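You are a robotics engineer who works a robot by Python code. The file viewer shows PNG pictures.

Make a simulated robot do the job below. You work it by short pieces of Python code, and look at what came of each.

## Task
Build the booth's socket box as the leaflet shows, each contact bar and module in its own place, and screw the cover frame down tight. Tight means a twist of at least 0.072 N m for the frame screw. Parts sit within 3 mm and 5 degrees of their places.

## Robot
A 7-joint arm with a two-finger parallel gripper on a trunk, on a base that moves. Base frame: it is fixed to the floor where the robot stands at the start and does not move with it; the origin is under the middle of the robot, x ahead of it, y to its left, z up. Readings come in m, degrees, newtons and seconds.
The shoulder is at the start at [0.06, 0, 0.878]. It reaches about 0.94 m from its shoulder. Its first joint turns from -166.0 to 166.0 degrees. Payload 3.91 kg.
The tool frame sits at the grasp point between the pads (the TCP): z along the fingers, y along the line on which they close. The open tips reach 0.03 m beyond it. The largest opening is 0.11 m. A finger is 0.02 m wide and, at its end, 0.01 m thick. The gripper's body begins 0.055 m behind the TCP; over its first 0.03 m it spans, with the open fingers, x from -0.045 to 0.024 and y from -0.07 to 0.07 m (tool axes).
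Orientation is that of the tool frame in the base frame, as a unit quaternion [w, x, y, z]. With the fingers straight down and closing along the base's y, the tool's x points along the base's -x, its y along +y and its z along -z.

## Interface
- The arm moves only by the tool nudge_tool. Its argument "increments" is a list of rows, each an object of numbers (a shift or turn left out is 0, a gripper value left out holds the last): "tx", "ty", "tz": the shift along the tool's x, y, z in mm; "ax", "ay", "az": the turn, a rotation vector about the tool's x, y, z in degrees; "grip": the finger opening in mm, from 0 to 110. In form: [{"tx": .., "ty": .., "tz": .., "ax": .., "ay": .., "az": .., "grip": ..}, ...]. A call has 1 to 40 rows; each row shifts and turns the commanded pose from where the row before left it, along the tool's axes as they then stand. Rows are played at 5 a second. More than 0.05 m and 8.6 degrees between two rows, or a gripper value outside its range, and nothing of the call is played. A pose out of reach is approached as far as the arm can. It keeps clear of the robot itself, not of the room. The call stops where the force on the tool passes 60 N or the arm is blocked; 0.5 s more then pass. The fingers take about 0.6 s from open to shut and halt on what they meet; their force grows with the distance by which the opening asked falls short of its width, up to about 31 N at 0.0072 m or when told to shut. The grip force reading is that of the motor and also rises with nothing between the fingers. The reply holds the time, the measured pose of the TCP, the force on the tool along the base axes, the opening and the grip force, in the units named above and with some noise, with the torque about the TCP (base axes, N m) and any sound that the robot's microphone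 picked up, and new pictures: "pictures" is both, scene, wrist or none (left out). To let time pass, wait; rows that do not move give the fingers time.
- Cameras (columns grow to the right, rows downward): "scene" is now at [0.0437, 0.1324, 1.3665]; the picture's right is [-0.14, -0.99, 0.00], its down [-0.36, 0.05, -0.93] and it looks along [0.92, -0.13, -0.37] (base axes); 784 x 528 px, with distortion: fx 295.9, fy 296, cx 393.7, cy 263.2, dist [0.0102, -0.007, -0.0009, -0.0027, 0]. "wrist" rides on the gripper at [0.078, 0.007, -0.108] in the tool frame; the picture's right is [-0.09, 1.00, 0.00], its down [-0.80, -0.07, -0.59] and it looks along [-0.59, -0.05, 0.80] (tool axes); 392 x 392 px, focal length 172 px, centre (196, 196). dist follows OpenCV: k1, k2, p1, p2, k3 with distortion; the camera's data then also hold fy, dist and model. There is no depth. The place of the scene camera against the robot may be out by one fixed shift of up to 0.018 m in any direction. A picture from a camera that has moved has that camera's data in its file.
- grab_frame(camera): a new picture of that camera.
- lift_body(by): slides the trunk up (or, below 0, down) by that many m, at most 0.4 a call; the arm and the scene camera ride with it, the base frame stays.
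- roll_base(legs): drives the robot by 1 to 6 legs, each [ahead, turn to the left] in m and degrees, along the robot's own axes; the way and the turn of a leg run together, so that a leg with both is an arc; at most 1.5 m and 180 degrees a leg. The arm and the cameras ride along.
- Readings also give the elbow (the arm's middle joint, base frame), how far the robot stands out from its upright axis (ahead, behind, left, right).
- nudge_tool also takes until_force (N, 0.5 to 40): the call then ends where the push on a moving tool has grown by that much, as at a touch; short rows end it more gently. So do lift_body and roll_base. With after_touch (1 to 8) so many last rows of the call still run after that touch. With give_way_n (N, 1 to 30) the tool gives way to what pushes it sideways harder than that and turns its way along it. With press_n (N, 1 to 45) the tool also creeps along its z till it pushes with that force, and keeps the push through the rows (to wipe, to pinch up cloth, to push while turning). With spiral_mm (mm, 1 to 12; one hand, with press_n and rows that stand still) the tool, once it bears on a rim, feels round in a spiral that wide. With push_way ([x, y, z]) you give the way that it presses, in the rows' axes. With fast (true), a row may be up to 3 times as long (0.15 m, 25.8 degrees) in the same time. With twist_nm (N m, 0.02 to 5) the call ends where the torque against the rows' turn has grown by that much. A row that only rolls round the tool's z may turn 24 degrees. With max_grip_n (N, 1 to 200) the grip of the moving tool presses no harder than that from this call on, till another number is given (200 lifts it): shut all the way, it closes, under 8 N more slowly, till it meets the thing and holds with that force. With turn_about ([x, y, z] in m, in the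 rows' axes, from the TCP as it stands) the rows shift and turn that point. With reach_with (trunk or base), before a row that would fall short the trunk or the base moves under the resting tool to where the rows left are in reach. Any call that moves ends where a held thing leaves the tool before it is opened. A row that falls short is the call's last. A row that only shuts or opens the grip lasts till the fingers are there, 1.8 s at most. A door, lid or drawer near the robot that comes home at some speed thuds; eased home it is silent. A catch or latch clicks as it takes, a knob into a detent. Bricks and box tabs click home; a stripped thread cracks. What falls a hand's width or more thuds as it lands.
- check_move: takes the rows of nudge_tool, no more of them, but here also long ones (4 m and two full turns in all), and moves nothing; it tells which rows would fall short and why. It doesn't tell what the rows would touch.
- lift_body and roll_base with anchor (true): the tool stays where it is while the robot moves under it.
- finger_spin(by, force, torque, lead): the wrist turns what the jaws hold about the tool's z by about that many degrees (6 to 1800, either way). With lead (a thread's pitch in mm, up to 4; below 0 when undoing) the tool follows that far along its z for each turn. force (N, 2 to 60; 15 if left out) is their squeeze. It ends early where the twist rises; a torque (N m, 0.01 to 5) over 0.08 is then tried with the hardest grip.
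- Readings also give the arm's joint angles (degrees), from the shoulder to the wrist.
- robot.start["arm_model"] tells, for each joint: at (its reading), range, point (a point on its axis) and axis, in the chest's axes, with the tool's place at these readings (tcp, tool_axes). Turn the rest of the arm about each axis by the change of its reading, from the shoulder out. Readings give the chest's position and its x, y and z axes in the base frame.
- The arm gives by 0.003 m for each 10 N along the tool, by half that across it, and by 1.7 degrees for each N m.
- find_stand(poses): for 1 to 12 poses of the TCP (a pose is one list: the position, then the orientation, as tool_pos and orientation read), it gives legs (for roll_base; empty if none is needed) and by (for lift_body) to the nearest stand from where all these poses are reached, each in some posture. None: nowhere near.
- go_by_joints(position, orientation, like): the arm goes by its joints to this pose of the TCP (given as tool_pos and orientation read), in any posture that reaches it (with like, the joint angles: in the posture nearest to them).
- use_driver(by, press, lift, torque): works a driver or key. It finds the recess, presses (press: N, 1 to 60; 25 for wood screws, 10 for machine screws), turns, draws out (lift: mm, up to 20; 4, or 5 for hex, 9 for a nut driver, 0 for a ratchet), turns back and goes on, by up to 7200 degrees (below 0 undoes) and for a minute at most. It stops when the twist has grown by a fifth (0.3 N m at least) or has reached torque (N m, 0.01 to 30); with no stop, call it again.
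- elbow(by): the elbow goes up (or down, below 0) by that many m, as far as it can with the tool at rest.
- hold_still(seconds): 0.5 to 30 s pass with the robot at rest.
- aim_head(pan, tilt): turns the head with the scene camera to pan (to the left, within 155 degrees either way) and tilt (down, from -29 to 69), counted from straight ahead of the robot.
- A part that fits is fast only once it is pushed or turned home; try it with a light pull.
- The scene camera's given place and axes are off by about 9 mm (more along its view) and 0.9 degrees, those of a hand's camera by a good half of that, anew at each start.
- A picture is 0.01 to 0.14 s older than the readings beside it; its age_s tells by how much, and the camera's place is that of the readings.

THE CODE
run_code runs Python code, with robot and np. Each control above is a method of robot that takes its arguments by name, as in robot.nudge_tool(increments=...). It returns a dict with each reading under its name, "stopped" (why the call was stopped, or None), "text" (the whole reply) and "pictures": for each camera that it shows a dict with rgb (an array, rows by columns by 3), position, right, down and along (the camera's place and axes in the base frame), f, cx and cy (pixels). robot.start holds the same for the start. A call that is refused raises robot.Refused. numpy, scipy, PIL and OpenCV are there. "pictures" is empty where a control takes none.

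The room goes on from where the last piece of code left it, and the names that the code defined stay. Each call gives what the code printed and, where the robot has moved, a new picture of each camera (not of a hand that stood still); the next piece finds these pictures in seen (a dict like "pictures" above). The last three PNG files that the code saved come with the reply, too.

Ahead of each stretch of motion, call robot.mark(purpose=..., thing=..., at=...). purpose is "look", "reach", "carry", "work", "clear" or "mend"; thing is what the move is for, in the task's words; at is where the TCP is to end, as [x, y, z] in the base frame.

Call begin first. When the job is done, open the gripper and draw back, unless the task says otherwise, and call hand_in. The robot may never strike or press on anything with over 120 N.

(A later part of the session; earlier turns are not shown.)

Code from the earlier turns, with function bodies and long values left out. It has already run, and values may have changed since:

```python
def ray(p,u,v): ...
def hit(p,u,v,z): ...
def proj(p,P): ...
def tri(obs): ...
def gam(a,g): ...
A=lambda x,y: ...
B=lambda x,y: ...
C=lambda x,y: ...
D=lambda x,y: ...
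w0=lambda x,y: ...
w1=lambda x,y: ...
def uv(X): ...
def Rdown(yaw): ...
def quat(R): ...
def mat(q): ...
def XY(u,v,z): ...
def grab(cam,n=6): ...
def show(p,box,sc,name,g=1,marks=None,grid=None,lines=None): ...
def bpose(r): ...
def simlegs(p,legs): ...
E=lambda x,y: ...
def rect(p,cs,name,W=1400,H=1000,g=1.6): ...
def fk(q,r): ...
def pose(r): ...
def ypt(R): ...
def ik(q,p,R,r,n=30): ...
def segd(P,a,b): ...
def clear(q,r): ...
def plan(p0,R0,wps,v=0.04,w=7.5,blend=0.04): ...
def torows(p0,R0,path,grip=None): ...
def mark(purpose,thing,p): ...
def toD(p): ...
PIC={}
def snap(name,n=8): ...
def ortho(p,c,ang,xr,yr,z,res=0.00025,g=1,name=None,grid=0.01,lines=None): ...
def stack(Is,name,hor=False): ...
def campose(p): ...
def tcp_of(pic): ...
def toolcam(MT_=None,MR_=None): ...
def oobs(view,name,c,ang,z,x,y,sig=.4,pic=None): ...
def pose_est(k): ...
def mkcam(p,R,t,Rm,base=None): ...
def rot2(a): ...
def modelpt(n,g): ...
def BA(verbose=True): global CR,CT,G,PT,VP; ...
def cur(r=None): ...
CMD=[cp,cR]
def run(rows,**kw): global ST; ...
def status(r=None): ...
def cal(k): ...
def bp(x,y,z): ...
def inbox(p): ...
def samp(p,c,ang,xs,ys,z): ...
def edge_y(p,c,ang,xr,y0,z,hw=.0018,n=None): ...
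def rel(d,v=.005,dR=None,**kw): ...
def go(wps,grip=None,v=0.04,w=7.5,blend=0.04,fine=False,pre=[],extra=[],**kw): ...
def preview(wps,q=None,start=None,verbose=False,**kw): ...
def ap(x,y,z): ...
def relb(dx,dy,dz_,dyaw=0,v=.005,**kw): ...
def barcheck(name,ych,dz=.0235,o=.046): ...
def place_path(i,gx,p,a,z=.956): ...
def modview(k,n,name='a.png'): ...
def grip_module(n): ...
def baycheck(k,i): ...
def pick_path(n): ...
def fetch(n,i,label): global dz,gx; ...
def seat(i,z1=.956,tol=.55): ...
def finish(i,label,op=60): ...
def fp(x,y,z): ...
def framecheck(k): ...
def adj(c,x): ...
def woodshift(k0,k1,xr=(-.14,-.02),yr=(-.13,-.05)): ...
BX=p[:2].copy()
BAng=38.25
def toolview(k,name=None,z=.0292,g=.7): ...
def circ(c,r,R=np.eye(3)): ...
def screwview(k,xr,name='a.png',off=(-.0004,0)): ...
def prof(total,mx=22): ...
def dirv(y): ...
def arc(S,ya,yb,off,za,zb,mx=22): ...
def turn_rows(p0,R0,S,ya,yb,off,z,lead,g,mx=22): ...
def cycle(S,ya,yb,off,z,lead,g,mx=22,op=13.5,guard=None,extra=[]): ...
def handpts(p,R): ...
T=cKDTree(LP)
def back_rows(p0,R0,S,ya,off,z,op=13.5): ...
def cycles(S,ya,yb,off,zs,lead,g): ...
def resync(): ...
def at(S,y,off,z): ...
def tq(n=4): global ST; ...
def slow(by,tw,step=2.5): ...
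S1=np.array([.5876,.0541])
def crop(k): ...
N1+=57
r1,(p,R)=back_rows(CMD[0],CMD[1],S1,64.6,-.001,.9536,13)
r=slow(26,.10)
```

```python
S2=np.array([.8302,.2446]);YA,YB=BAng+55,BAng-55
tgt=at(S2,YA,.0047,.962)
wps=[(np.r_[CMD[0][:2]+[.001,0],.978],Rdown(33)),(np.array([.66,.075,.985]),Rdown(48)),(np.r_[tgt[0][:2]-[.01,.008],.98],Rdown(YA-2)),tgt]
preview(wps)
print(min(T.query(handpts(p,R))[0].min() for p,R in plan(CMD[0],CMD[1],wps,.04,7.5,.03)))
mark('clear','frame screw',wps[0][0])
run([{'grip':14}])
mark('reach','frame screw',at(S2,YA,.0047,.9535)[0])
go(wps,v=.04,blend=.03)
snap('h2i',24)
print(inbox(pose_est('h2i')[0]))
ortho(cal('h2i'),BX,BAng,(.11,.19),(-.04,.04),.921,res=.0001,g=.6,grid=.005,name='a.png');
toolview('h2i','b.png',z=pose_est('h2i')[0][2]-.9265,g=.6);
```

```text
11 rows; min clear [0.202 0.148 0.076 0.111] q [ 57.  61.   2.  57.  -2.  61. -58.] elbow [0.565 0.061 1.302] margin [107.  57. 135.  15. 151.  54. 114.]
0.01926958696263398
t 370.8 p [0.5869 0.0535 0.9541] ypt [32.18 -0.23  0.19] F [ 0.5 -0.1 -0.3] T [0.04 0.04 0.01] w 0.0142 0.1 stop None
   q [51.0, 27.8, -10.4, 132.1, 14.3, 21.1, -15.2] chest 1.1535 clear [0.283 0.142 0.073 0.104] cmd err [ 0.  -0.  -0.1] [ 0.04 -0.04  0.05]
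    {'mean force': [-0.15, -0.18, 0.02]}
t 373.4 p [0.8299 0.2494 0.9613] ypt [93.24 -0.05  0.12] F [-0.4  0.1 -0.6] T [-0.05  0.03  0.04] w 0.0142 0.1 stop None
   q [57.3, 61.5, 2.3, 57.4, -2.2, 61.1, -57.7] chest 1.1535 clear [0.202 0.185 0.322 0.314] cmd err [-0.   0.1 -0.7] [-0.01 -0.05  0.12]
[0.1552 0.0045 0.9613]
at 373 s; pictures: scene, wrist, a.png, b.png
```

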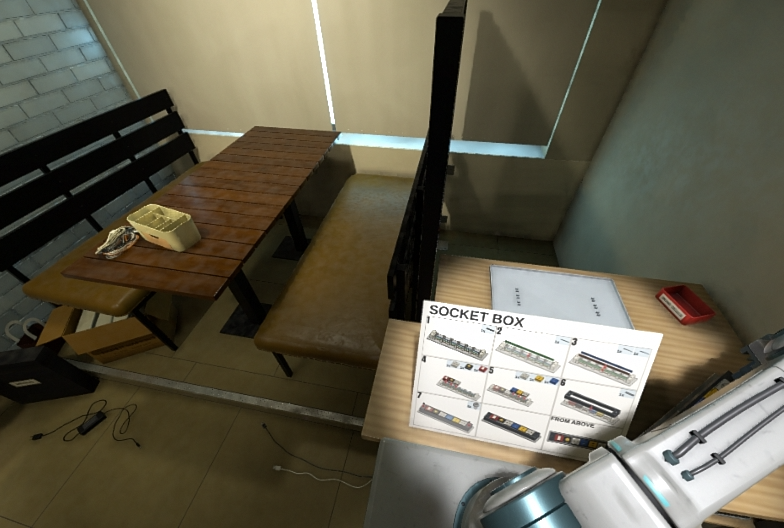

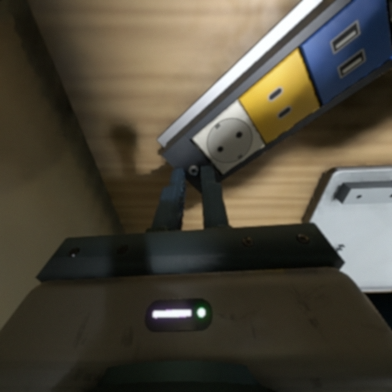

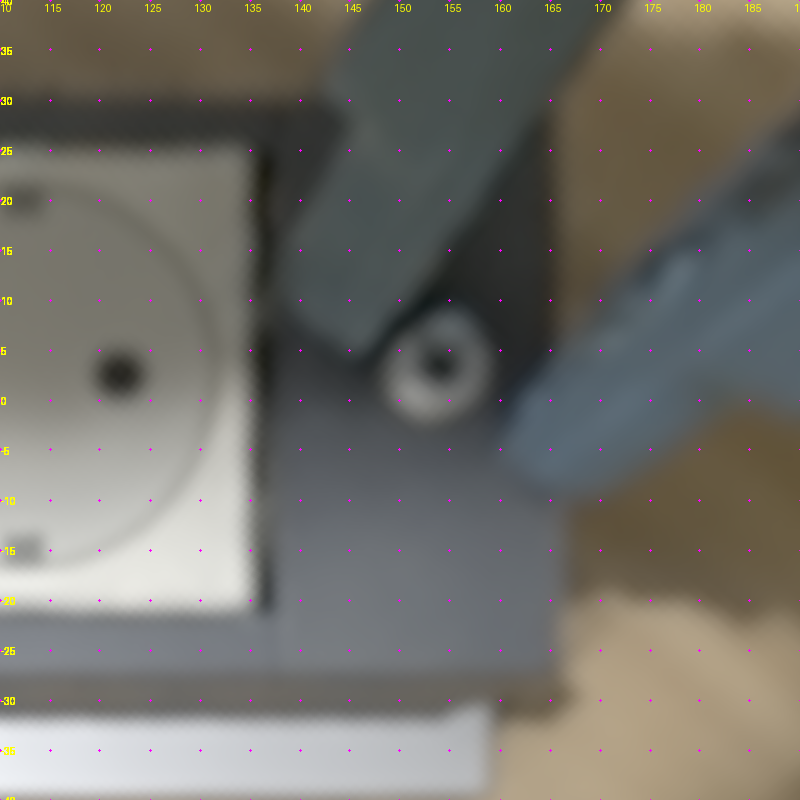

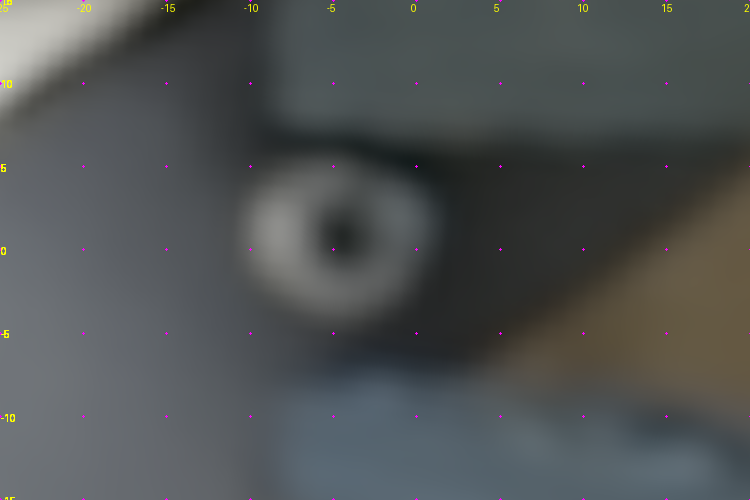

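```python
S2=np.array([.8297,.2446]);YA=90
go([at(S2,YA,.0047,.958),at(S2,YA,.0047,.949)],v=.001,blend=.001,until_force=2)
print(CMD[0]);zt=cur()[0][2]
if zt<.9545:
    mark('work','frame screw',at(S2,BAng,.001,zt)[0])
    run([{'tz':-.6},{'grip':0}])
    path=arc(S2,YA,YA-14,.0047,CMD[0][2],CMD[0][2],2.5)
    r=run(torows(CMD[0],CMD[1],path),twist_nm=.04)
    if r['stopped']:resync()
snap('h2j',24)
ortho(cal('h2j'),BX,BAng,(.11,.19),(-.04,.04),.921,res=.0001,g=.6,grid=.005,name='a.png');
```

```text
t 376.5 p [0.8296 0.2496 0.9531] ypt [90.22  0.01  0.18] F [-0.  -0.3  0.4] T [-0.04 -0.01 -0.03] w 0.0142 0.1 stop stopped in row 13: the force on the tool changed by as much as was asked; the commanded pose now lies on the row's line, as far along as the tool got
   q [57.0, 62.1, 1.7, 57.6, -1.6, 60.2, -55.0] chest 1.1535 clear [0.198 0.182 0.322 0.309] cmd err [-0.1  0.3  4.1] [0.21 0.01 0.18]
    {'stopped in row 13': "the force on the tool changed by as much as was asked; the commanded pose now lies on the row's line, as far along as the tool got"}
[0.8297 0.2493 0.9529]
t 377.1 p [0.8295 0.2496 0.9532] ypt [90.22 -0.03  0.15] F [-0.1 -0.4 -0.3] T [0.02 0.   0.02] w 0.0078 31.3 stop None
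   q [57.0, 62.1, 1.7, 57.6, -1.6, 60.3, -55.0] chest 1.1535 clear [0.198 0.182 0.322 0.309] cmd err [-0.2  0.3 -0.3] [ 0.22 -0.03  0.15]
t 378.8 p [0.8317 0.2497 0.9533] ypt [76.22 -0.07  0.13] F [-0.4  0.5 -0.1] T [ 0.04 -0.01  0.01] w 0.0078 30.3 stop None
   q [55.8, 62.3, -1.1, 57.1, 1.3, 60.6, -42.5] chest 1.1535 clear [0.194 0.178 0.323 0.293] cmd err [ 0.8  0.5 -0.2] [ 0.22 -0.07  0.13]
at 379 s; pictures: scene, wrist, a.png
```

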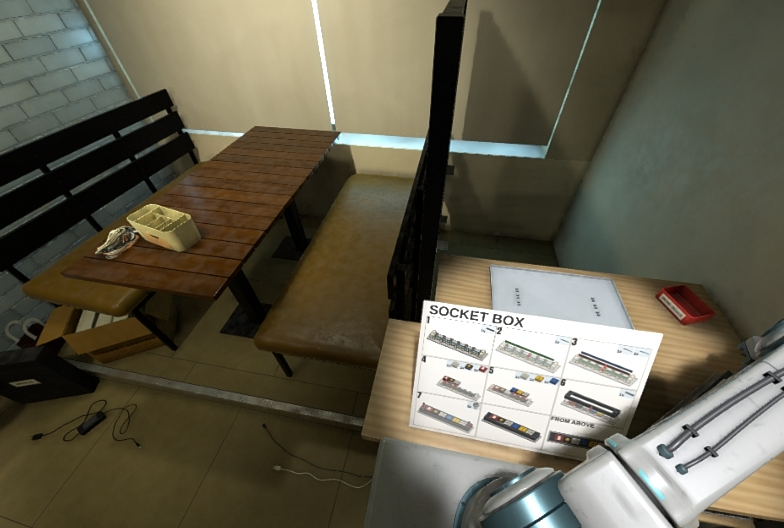

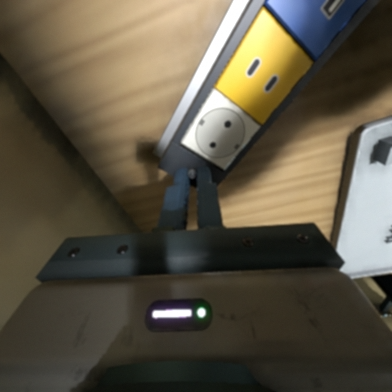

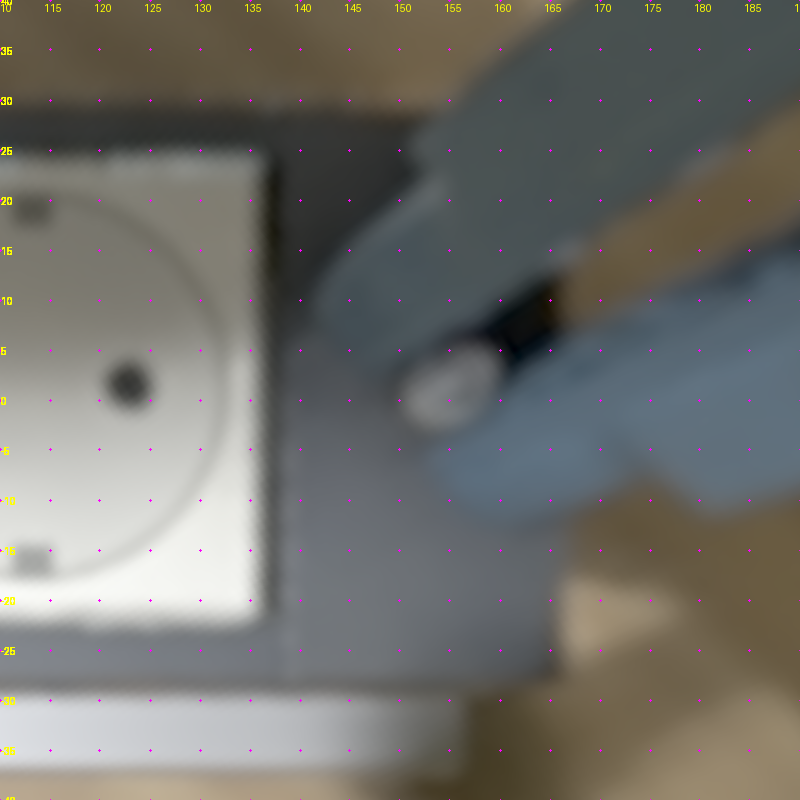

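```python
N2=728+14;YB=-14
path=arc(S2,76,YB,.0047,CMD[0][2],CMD[0][2]-.0001,23)
r=run(torows(CMD[0],CMD[1],path),twist_nm=.09);N2+=76-ypt(cur()[1])[0]
for i in range(8):
    if r['stopped'] or np.linalg.norm(r['ft_force'])>10: break
    r=cycle(S2,YA,YB,.0047,.9539,.0007,0,mx=21,op=13,guard=.09);N2+=YA-ypt(cur()[1])[0]
if r['stopped']:resync()
print(N2)
snap('h2k',24)
ortho(cal('h2k'),BX,BAng,(.11,.19),(-.04,.04),.921,res=.0001,g=.6,grid=.005,name='a.png');toolview('h2k','b.png',g=.6);
```

```text
t 380.6 p [0.8344 0.243  0.9522] ypt [-14.11   0.2   -0.06] F [ 2.2 -0.8  0. ] T [-0.04 -0.07  0.02] w 0.0078 31.1 stop None
   q [48.0, 63.4, -19.2, 57.6, 19.3, 61.6, 38.4] chest 1.1535 clear [0.171 0.158 0.325 0.271] cmd err [ 0.2 -0.5 -1.2] [-0.11  0.2  -0.06]
t 382.6 p [0.8302 0.2495 0.9544] ypt [90.36  0.17  0.08] F [ 0.6 -0.5 -0.1] T [-0.   -0.03  0.04] w 0.0129 0.1 stop None
   q [57.0, 61.8, 1.8, 57.9, -1.8, 60.1, -55.0] chest 1.1535 clear [0.2   0.183 0.321 0.309] cmd err [0.5 0.2 0.5] [0.36 0.17 0.08]
t 384.7 p [0.8343 0.2423 0.9536] ypt [-14.12   0.15  -0.16] F [ 2.6 -0.6  0.4] T [ 0.03 -0.06  0.01] w 0.008 31.3 stop None
   q [48.0, 63.4, -19.2, 57.5, 19.3, 61.8, 38.4] chest 1.1535 clear [0.171 0.157 0.325 0.271] cmd err [ 0.  -1.2 -0.1] [-0.12  0.15 -0.16]
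t 386.8 p [0.8297 0.2498 0.9547] ypt [90.25  0.13  0.14] F [0.2 0.2 0.1] T [-0.   -0.01  0.  ] w 0.0126 0.1 stop None
   q [57.0, 61.9, 1.8, 57.6, -1.8, 60.3, -54.9] chest 1.1535 clear [0.199 0.182 0.321 0.309] cmd err [0.  0.5 0.8] [0.25 0.13 0.14]
t 388.9 p [0.8347 0.2431 0.9542] ypt [-13.96   0.26   0.01] F [2.  0.8 1.5] T [ 0.   -0.1   0.03] w 0.0078 30.6 stop None
   q [48.1, 63.3, -19.1, 57.5, 19.2, 61.7, 38.3] chest 1.1535 clear [0.171 0.158 0.325 0.271] cmd err [ 0.4 -0.4  0.5] [0.04 0.26 0.  ]
t 391.1 p [0.83   0.2494 0.9549] ypt [90.26  0.03  0.1 ] F [-1.   0.8  0.6] T [0.   0.01 0.04] w 0.0123 0.1 stop None
   q [57.1, 62.0, 1.9, 57.5, -1.8, 60.5, -55.0] chest 1.1535 clear [0.199 0.183 0.322 0.31 ] cmd err [0.3 0.1 1. ] [0.26 0.03 0.1 ]
t 393.2 p [0.8344 0.2437 0.9534] ypt [-14.05  -0.05  -0.02] F [ 0.4 -1.8  0.1] T [0.03 0.03 0.  ] w 0.0078 31.4 stop None
   q [48.2, 63.5, -19.0, 57.2, 19.3, 62.0, 38.4] chest 1.1535 clear [0.171 0.158 0.325 0.271] cmd err [ 0.1  0.2 -0.3] [-0.05 -0.05 -0.02]
t 395.2 p [0.83   0.2493 0.954 ] ypt [90.26  0.14  0.03] F [-0.5  0.5  0.7] T [ 0.01 -0.02  0.01] w 0.0127 0.0 stop None
   q [57.0, 61.9, 1.8, 57.7, -1.9, 60.3, -54.9] chest 1.1535 clear [0.199 0.182 0.321 0.309] cmd err [0.3 0.  0.1] [0.26 0.14 0.03]
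t 397.3 p [0.8345 0.2429 0.9533] ypt [-14.05   0.17  -0.07] F [ 2.  -1.6  0.6] T [-0.01 -0.07  0.01] w 0.008 31.0 stop None
   q [48.0, 63.2, -19.1, 57.8, 19.2, 61.5, 38.4] chest 1.1535 clear [0.172 0.158 0.324 0.271] cmd err [ 0.2 -0.6 -0.4] [-0.05  0.17 -0.07]
t 399.4 p [0.8296 0.2489 0.9541] ypt [90.37  0.13 -0.03] F [-0.5 -0.3  0.6] T [-0.02 -0.    0.  ] w 0.0128 0.1 stop None
   q [57.0, 61.9, 1.8, 57.8, -1.9, 60.3, -55.0] chest 1.1535 clear [0.199 0.182 0.321 0.309] cmd err [-0.1 -0.4  0.2] [ 0.37  0.13 -0.03]
t 401.5 p [0.8342 0.2437 0.9541] ypt [-14.04   0.16  -0.13] F [ 2.7 -1.5  1.4] T [ 0.01 -0.07 -0.02] w 0.0073 31.1 stop None
   q [48.0, 63.3, -19.1, 57.5, 19.2, 61.8, 38.4] chest 1.1535 clear [0.171 0.158 0.324 0.271] cmd err [-0.1  0.2  0.4] [-0.04  0.16 -0.13]
t 403.3 p [0.8291 0.2489 0.9537] ypt [90.34  0.09  0.11] F [-0.3  0.  -0.2] T [-0.01 -0.03  0.02] w 0.0124 0.0 stop None
   q [57.1, 61.8, 1.9, 58.1, -1.9, 60.0, -54.9] chest 1.1535 clear [0.2   0.183 0.32  0.308] cmd err [-0.6 -0.4 -0.2] [0.34 0.09 0.11]
t 405.4 p [0.8342 0.2437 0.9549] ypt [-13.98   0.08   0.16] F [-0.1 -2.8  1.5] T [-0.05  0.05 -0.01] w 0.0078 31.2 stop None
   q [48.2, 63.2, -18.9, 57.6, 19.3, 61.7, 38.2] chest 1.1535 clear [0.172 0.159 0.324 0.27 ] cmd err [-0.1  0.2  1.2] [0.02 0.08 0.16]
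t 407.5 p [0.8296 0.25   0.9548] ypt [90.27 -0.01  0.04] F [-0.5 -0.   0.6] T [ 0.02 -0.02 -0.02] w 0.0127 0.1 stop None
   q [57.0, 62.0, 1.9, 57.5, -1.9, 60.5, -54.9] chest 1.1535 clear [0.199 0.182 0.321 0.309] cmd err [-0.1  0.7  0.9] [ 0.27 -0.01  0.04]
t 409.6 p [0.8339 0.2454 0.9537] ypt [12.06  0.02 -0.12] F [-1.9  0.   0.6] T [ 0.02  0.07 -0.04] w 0.008 31.2 stop stopped in row 7: the torque grew by the amount asked; the commanded pose is now the measured one
   q [50.3, 63.0, -13.9, 57.0, 14.0, 61.5, 15.0] chest 1.1535 clear [0.177 0.164 0.325 0.256] cmd err [-0.4  1.9 -0. ] [26.06  0.02 -0.12]
    {'stopped in row 7': 'the torque grew by the amount asked; the commanded pose is now the measured one'}
1534.2511622528002
at 410 s; pictures: scene, wrist, a.png, b.png
```

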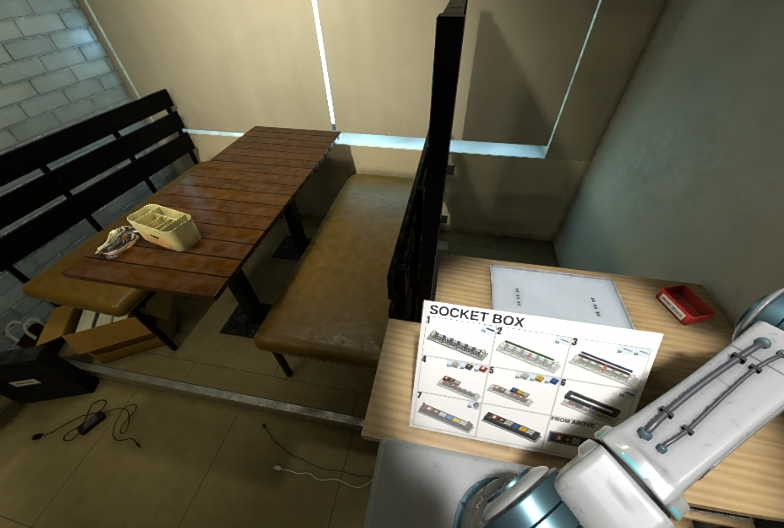

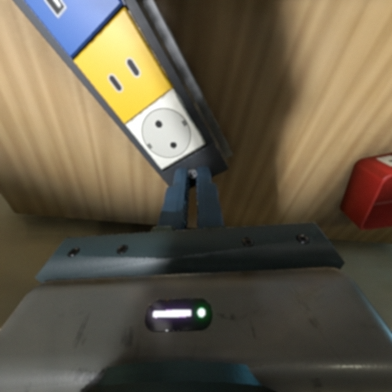

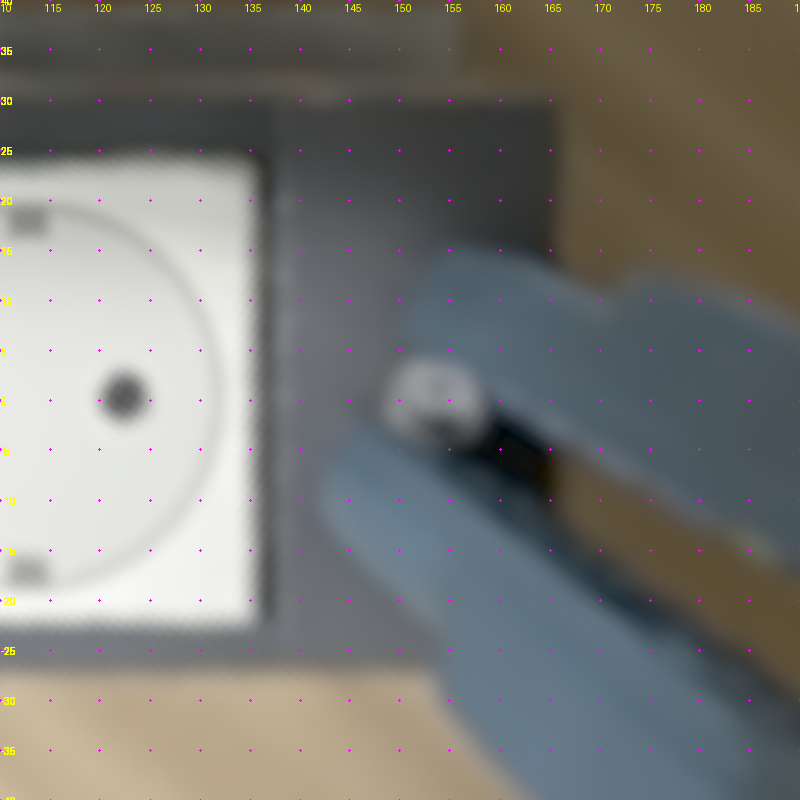

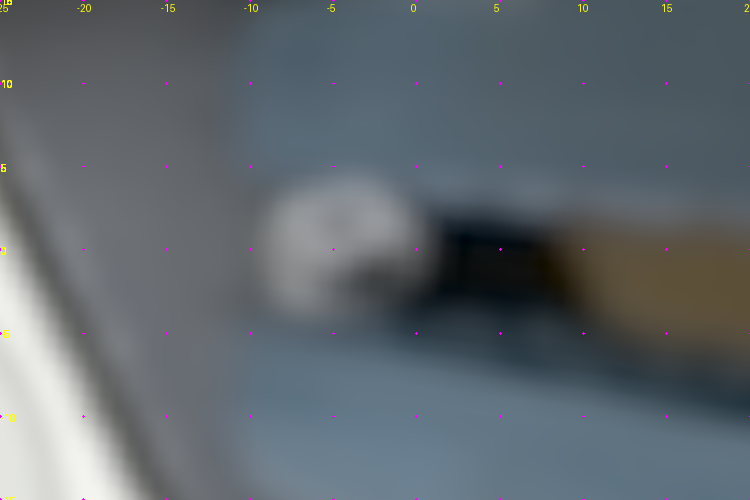

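```python
path=[at(S2,20,.004,.9537),at(S2,35,.0028,.9537),at(S2,50,.0016,.9536),at(S2,60,.001,.9535),at(S2,65,.001,.9535)]
run([{'grip':13}]+torows(CMD[0],CMD[1],path)+[{'grip':0}])
snap('h2l',24)
r=slow(56,.105)
snap('h2m',24)
stack([crop('h2l'),crop('h2m')],'a.png',True)
```

```text
t 412.3 p [0.8302 0.2456 0.9531] ypt [65.23  0.04 -0.01] F [-0.3  0.3 -0.3] T [ 0.02 -0.01  0.06] w 0.008 31.4 stop None
   q [55.0, 61.8, -3.2, 58.2, 3.2, 60.0, -32.7] chest 1.1535 clear [0.194 0.178 0.322 0.279] cmd err [ 0.1  0.1 -0.4] [ 0.23  0.04 -0.01]
t 420.8 p [0.8315 0.2452 0.9538] ypt [ 9.54  0.04 -0.39] F [ 0.  -3.6 -0.6] T [-0.06 -0.04  0.08] w 0.0073 31.3 stop None
   q [49.7, 62.7, -14.6, 57.6, 14.4, 61.4, 17.5] chest 1.1535 clear [0.178 0.163 0.322 0.254] cmd err [ 1.4 -0.3  0.3] [ 0.54  0.04 -0.39]
turned 55.69
at 421 s; pictures: scene, wrist, a.png
```

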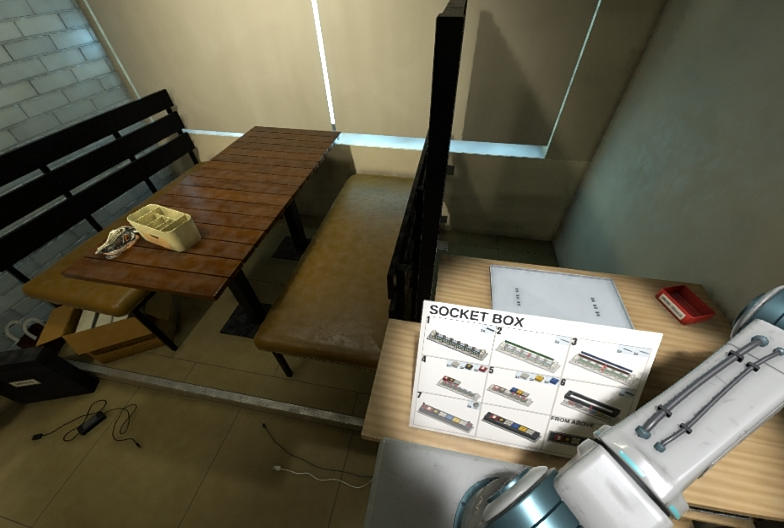

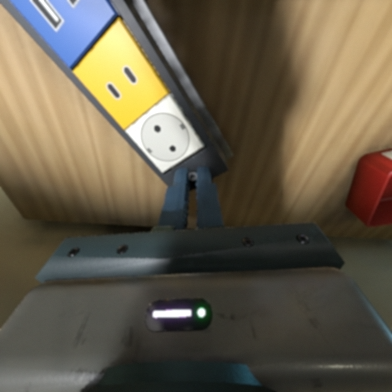

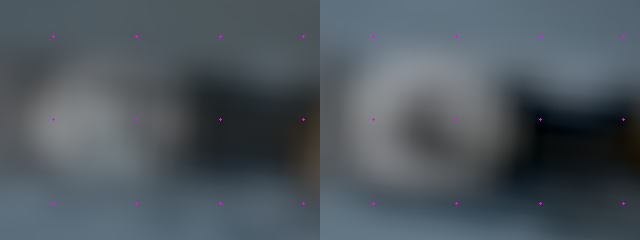

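```python
tq(3)
r=slow(12,.085)
```

```text
t [421.1 421.4 421.7] Tz [0.02 0.02 0.03] mean [ 0.638 -3.764  0.1    0.023  9.467]
t 423.4 p [0.8313 0.2449 0.9542] ypt [-2.65  0.18 -0.03] F [-0.  -5.2  0.8] T [-0.13 -0.04  0.02] w 0.0076 30.7 stop None
   q [48.8, 62.7, -16.8, 58.3, 17.0, 61.0, 28.2] chest 1.1538 clear [0.175 0.161 0.321 0.259] cmd err [ 1.1 -0.6  0.7] [ 0.35  0.18 -0.03]
turned 12.11
at 423 s; pictures: scene, wrist
```

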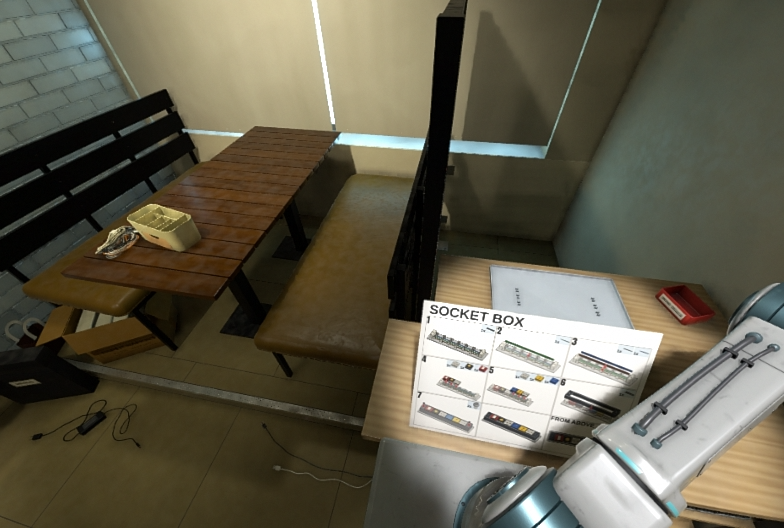

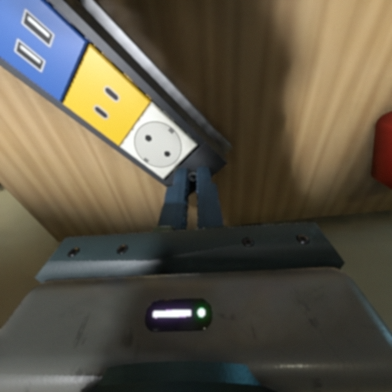

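```python
S2=np.array([.8295,.2440])
path=[at(S2,5,.003,.9538),at(S2,20,.002,.9536),at(S2,40,.001,.9535),at(S2,55,.0005,.9534),at(S2,63,.0005,.9534)]
rows=torows(CMD[0],CMD[1],path)
run([{'grip':13}]+rows+[{'grip':0}])
snap('h2n',24)
tq(3)
def slowarc(S,to,off,tw):
    y=ypt(CMD[1])[0];Sx=CMD[0][:2]-off*dirv(y);n=int(np.ceil((y-to)/2.5))
    path=[at(Sx,y+(to-y)*(i+1)/n,off,CMD[0][2]) for i in range(n)]
    r=run(torows(CMD[0],CMD[1],path),twist_nm=tw);print('turned',round(y-ypt(cur()[1])[0],2))
    if r['stopped']:resync()
    return r
r=slowarc(S2,8,.0005,.085)
snap('h2o',24)
stack([crop('h2l'),crop('h2n'),crop('h2o')],'a.png',True)
```

```text
t 426.2 p [0.8292 0.2449 0.9536] ypt [63.47  0.07  0.06] F [-0.5  0.9  1. ] T [ 0.02  0.01 -0.01] w 0.0075 30.8 stop None
   q [54.9, 61.5, -3.4, 58.8, 3.5, 59.8, -31.2] chest 1.1538 clear [0.195 0.178 0.32  0.275] cmd err [-0.6  0.5  0.2] [0.47 0.07 0.06]
t [426.5 426.8 427.1] Tz [ 0.01 -0.01  0.01] mean [-0.44  -0.467  1.133  0.003 63.352]
t 428.7 p [0.8289 0.2445 0.9534] ypt [56.89  0.13  0.15] F [-1.2  1.1  0. ] T [-0.01  0.03 -0.05] w 0.0075 31.2 stop stopped in row 4: the torque grew by the amount asked; the commanded pose is now the measured one
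   q [54.3, 61.4, -4.7, 59.0, 4.9, 59.6, -25.4] chest 1.1541 clear [0.194 0.177 0.32  0.268] cmd err [-1.1  0.4  0. ] [48.89  0.13  0.15]
    {'stopped in row 4': 'the torque grew by the amount asked; the commanded pose is now the measured one'}
turned 6.11
at 429 s; pictures: scene, wrist, a.png
```

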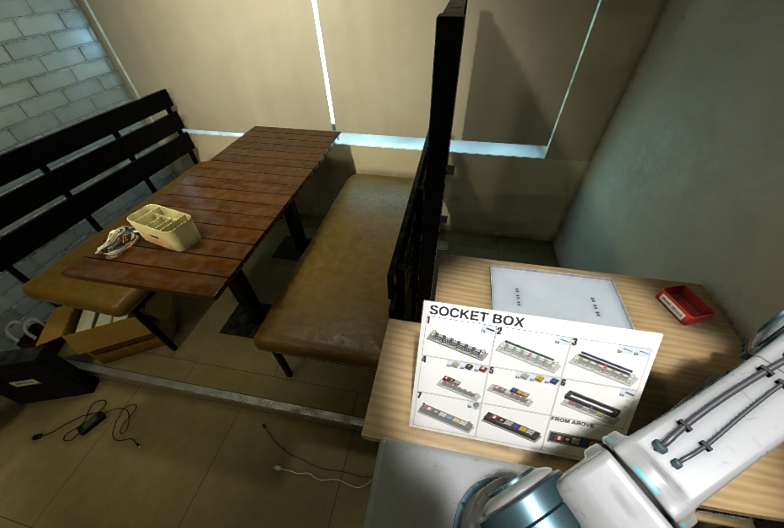

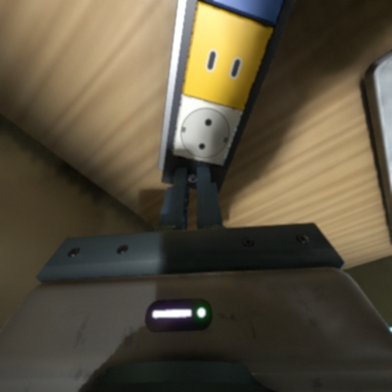

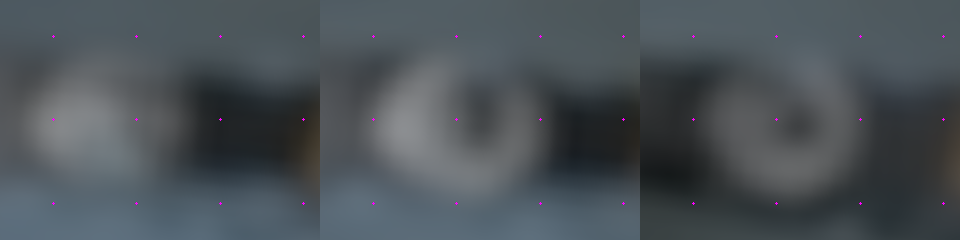

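```python
tq(3)
r=slowarc(S2,10,.0005,.105)
snap('h2p',24)
```

```text
t [428.9 429.2 429.5] Tz [-0.01 -0.03  0.03] mean [-0.377  0.214  0.767 -0.003 56.907]
t 430.7 p [0.8296 0.2444 0.954 ] ypt [52.7   0.12  0.12] F [-0.1 -0.1  0.5] T [-0.02  0.04 -0.02] w 0.0075 30.8 stop stopped in row 3: the torque grew by the amount asked; the commanded pose is now the measured one
   q [53.9, 61.5, -5.6, 58.8, 5.8, 59.7, -21.6] chest 1.1541 clear [0.193 0.176 0.32  0.265] cmd err [0.5 0.3 0.6] [42.7   0.12  0.12]
    {'stopped in row 3': 'the torque grew by the amount asked; the commanded pose is now the measured one'}
turned 4.2
at 431 s; pictures: scene, wrist
```

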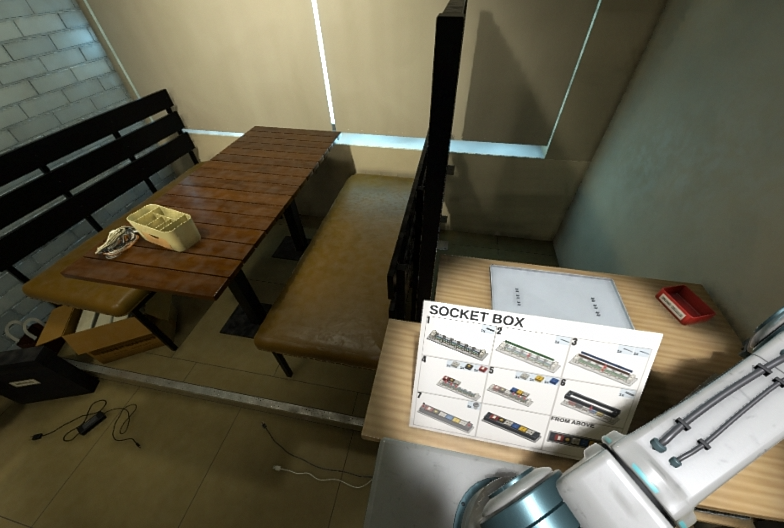

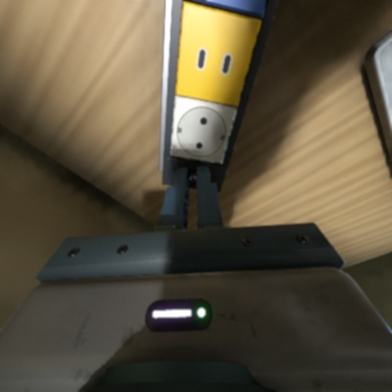

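```python
end=np.array([.77,.17,1.10])
wps=[(np.r_[CMD[0][:2],.995],CMD[1]),(end,Rdown(88))]
preview(wps)
mark('clear','frame screw',end)
go(wps,pre=[{'grip':16}],grip=(2,50),v=.035,blend=.025)
snap('end',24)
w=cal('end')
ortho(w,BX,BAng,(-.19,.19),(-.05,.05),.9235,res=.0003,g=.7,grid=.02,name='a.png');
show(PIC['end'],(0,0,392,392),2.5,'b.png',g=.8)
show(PIC['send'],(400,240,784,528),3.5,'c.png',g=.8)
```

```text
8 rows; min clear [0.199 0.182 0.255 0.256] q [ 60.  37.   2.  82.  -1.  62. -56.] elbow [ 0.493 -0.002  1.437] margin [104.  58. 141.  57. 158.  52. 116.]
t 433.1 p [0.77   0.1705 1.1007] ypt [87.85 -0.16  0.21] F [-1.   0.3 -0.6] T [0.01 0.02 0.  ] w 0.0502 0.1 stop None
   q [60.4, 36.5, 1.6, 81.6, -0.8, 61.9, -56.0] chest 1.1541 clear [0.281 0.269 0.255 0.269] cmd err [0.  0.5 0.7] [-0.15 -0.16  0.21]
at 433 s; pictures: scene, wrist, a.png, b.png, c.png
```

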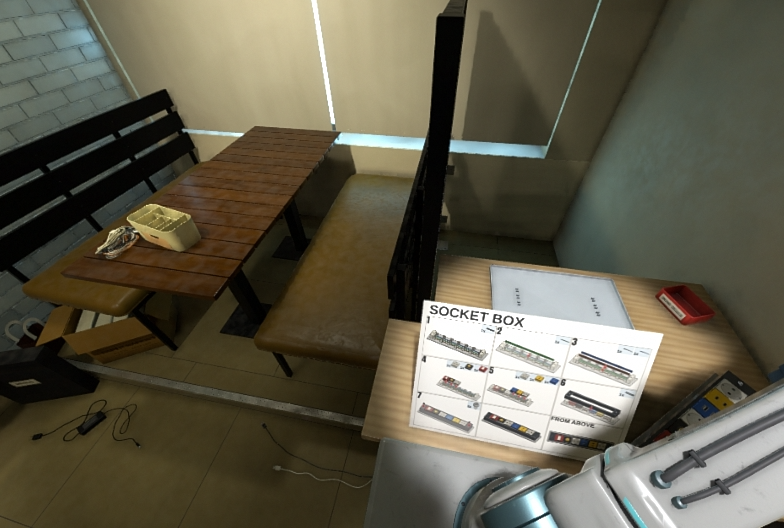

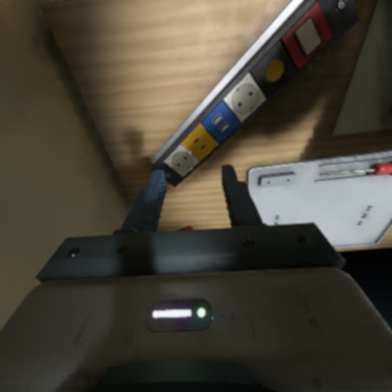

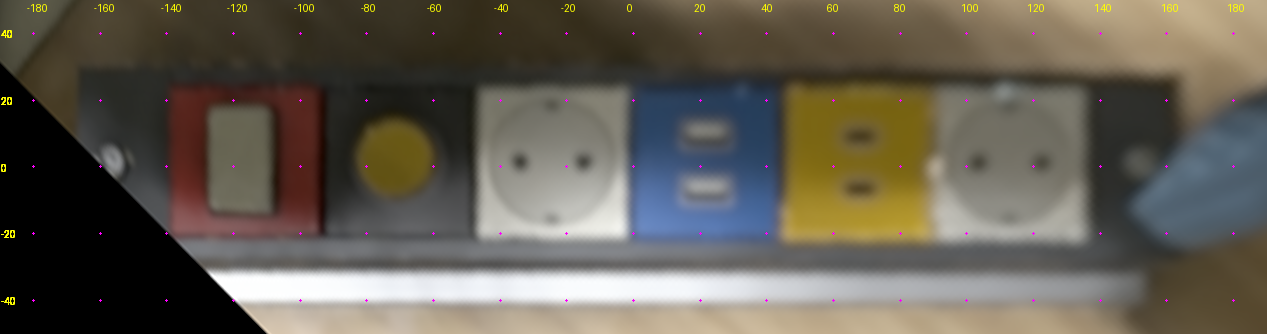

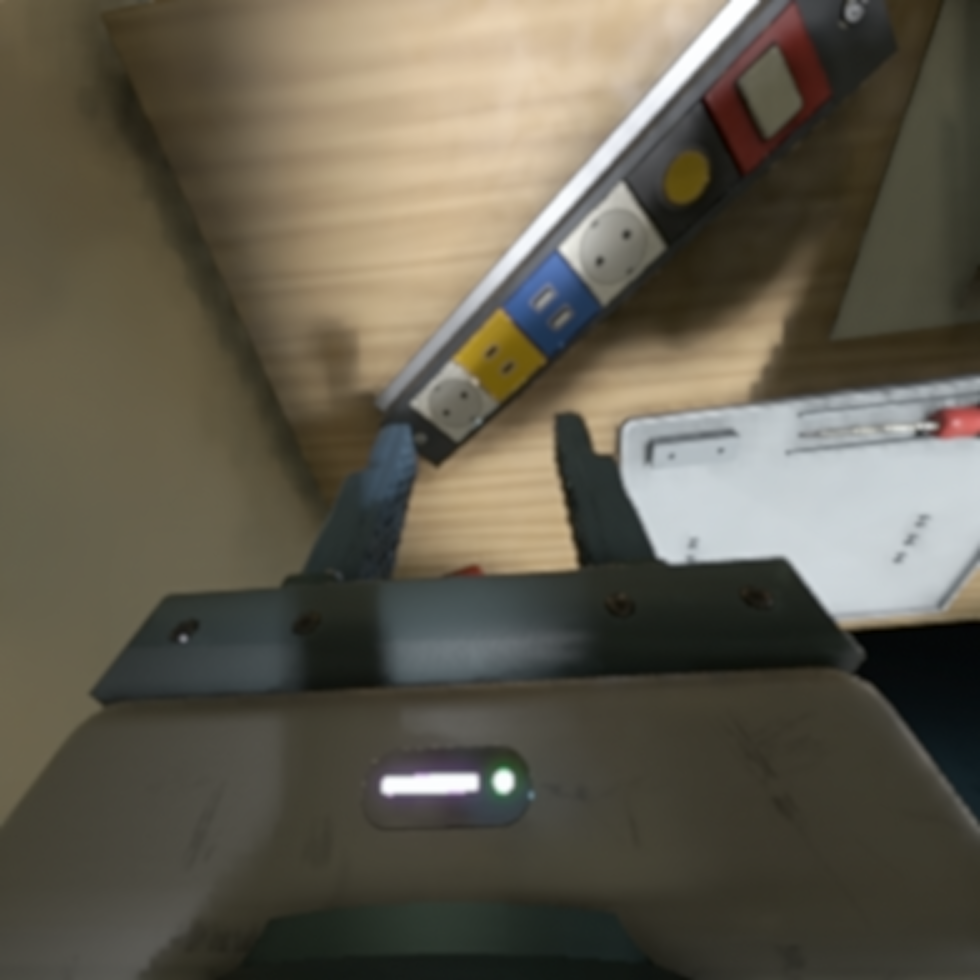

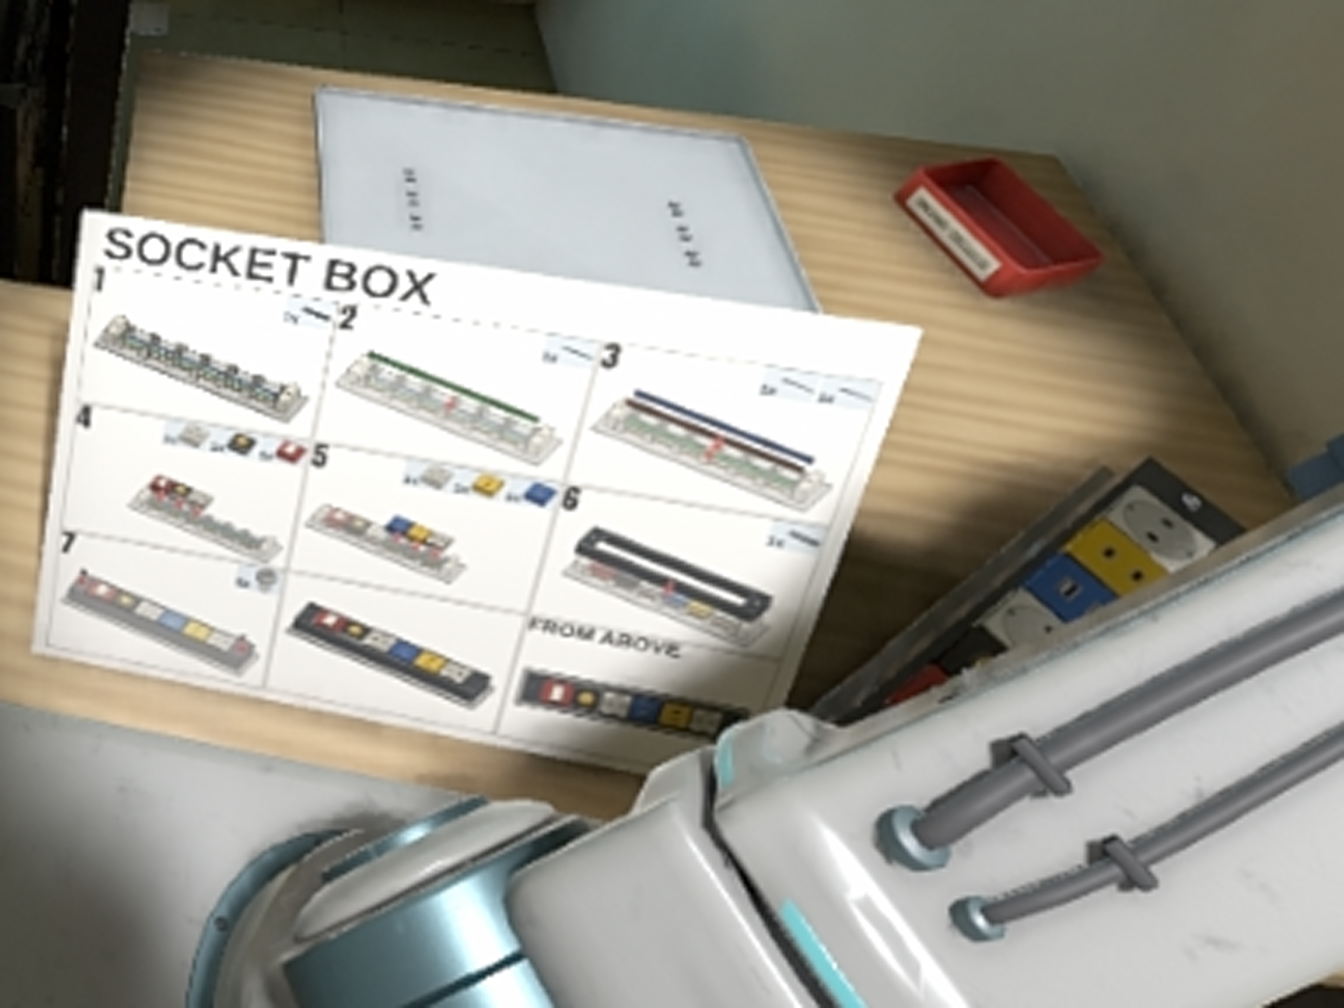

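Request:
hand_in()

```text
Handed in.
```

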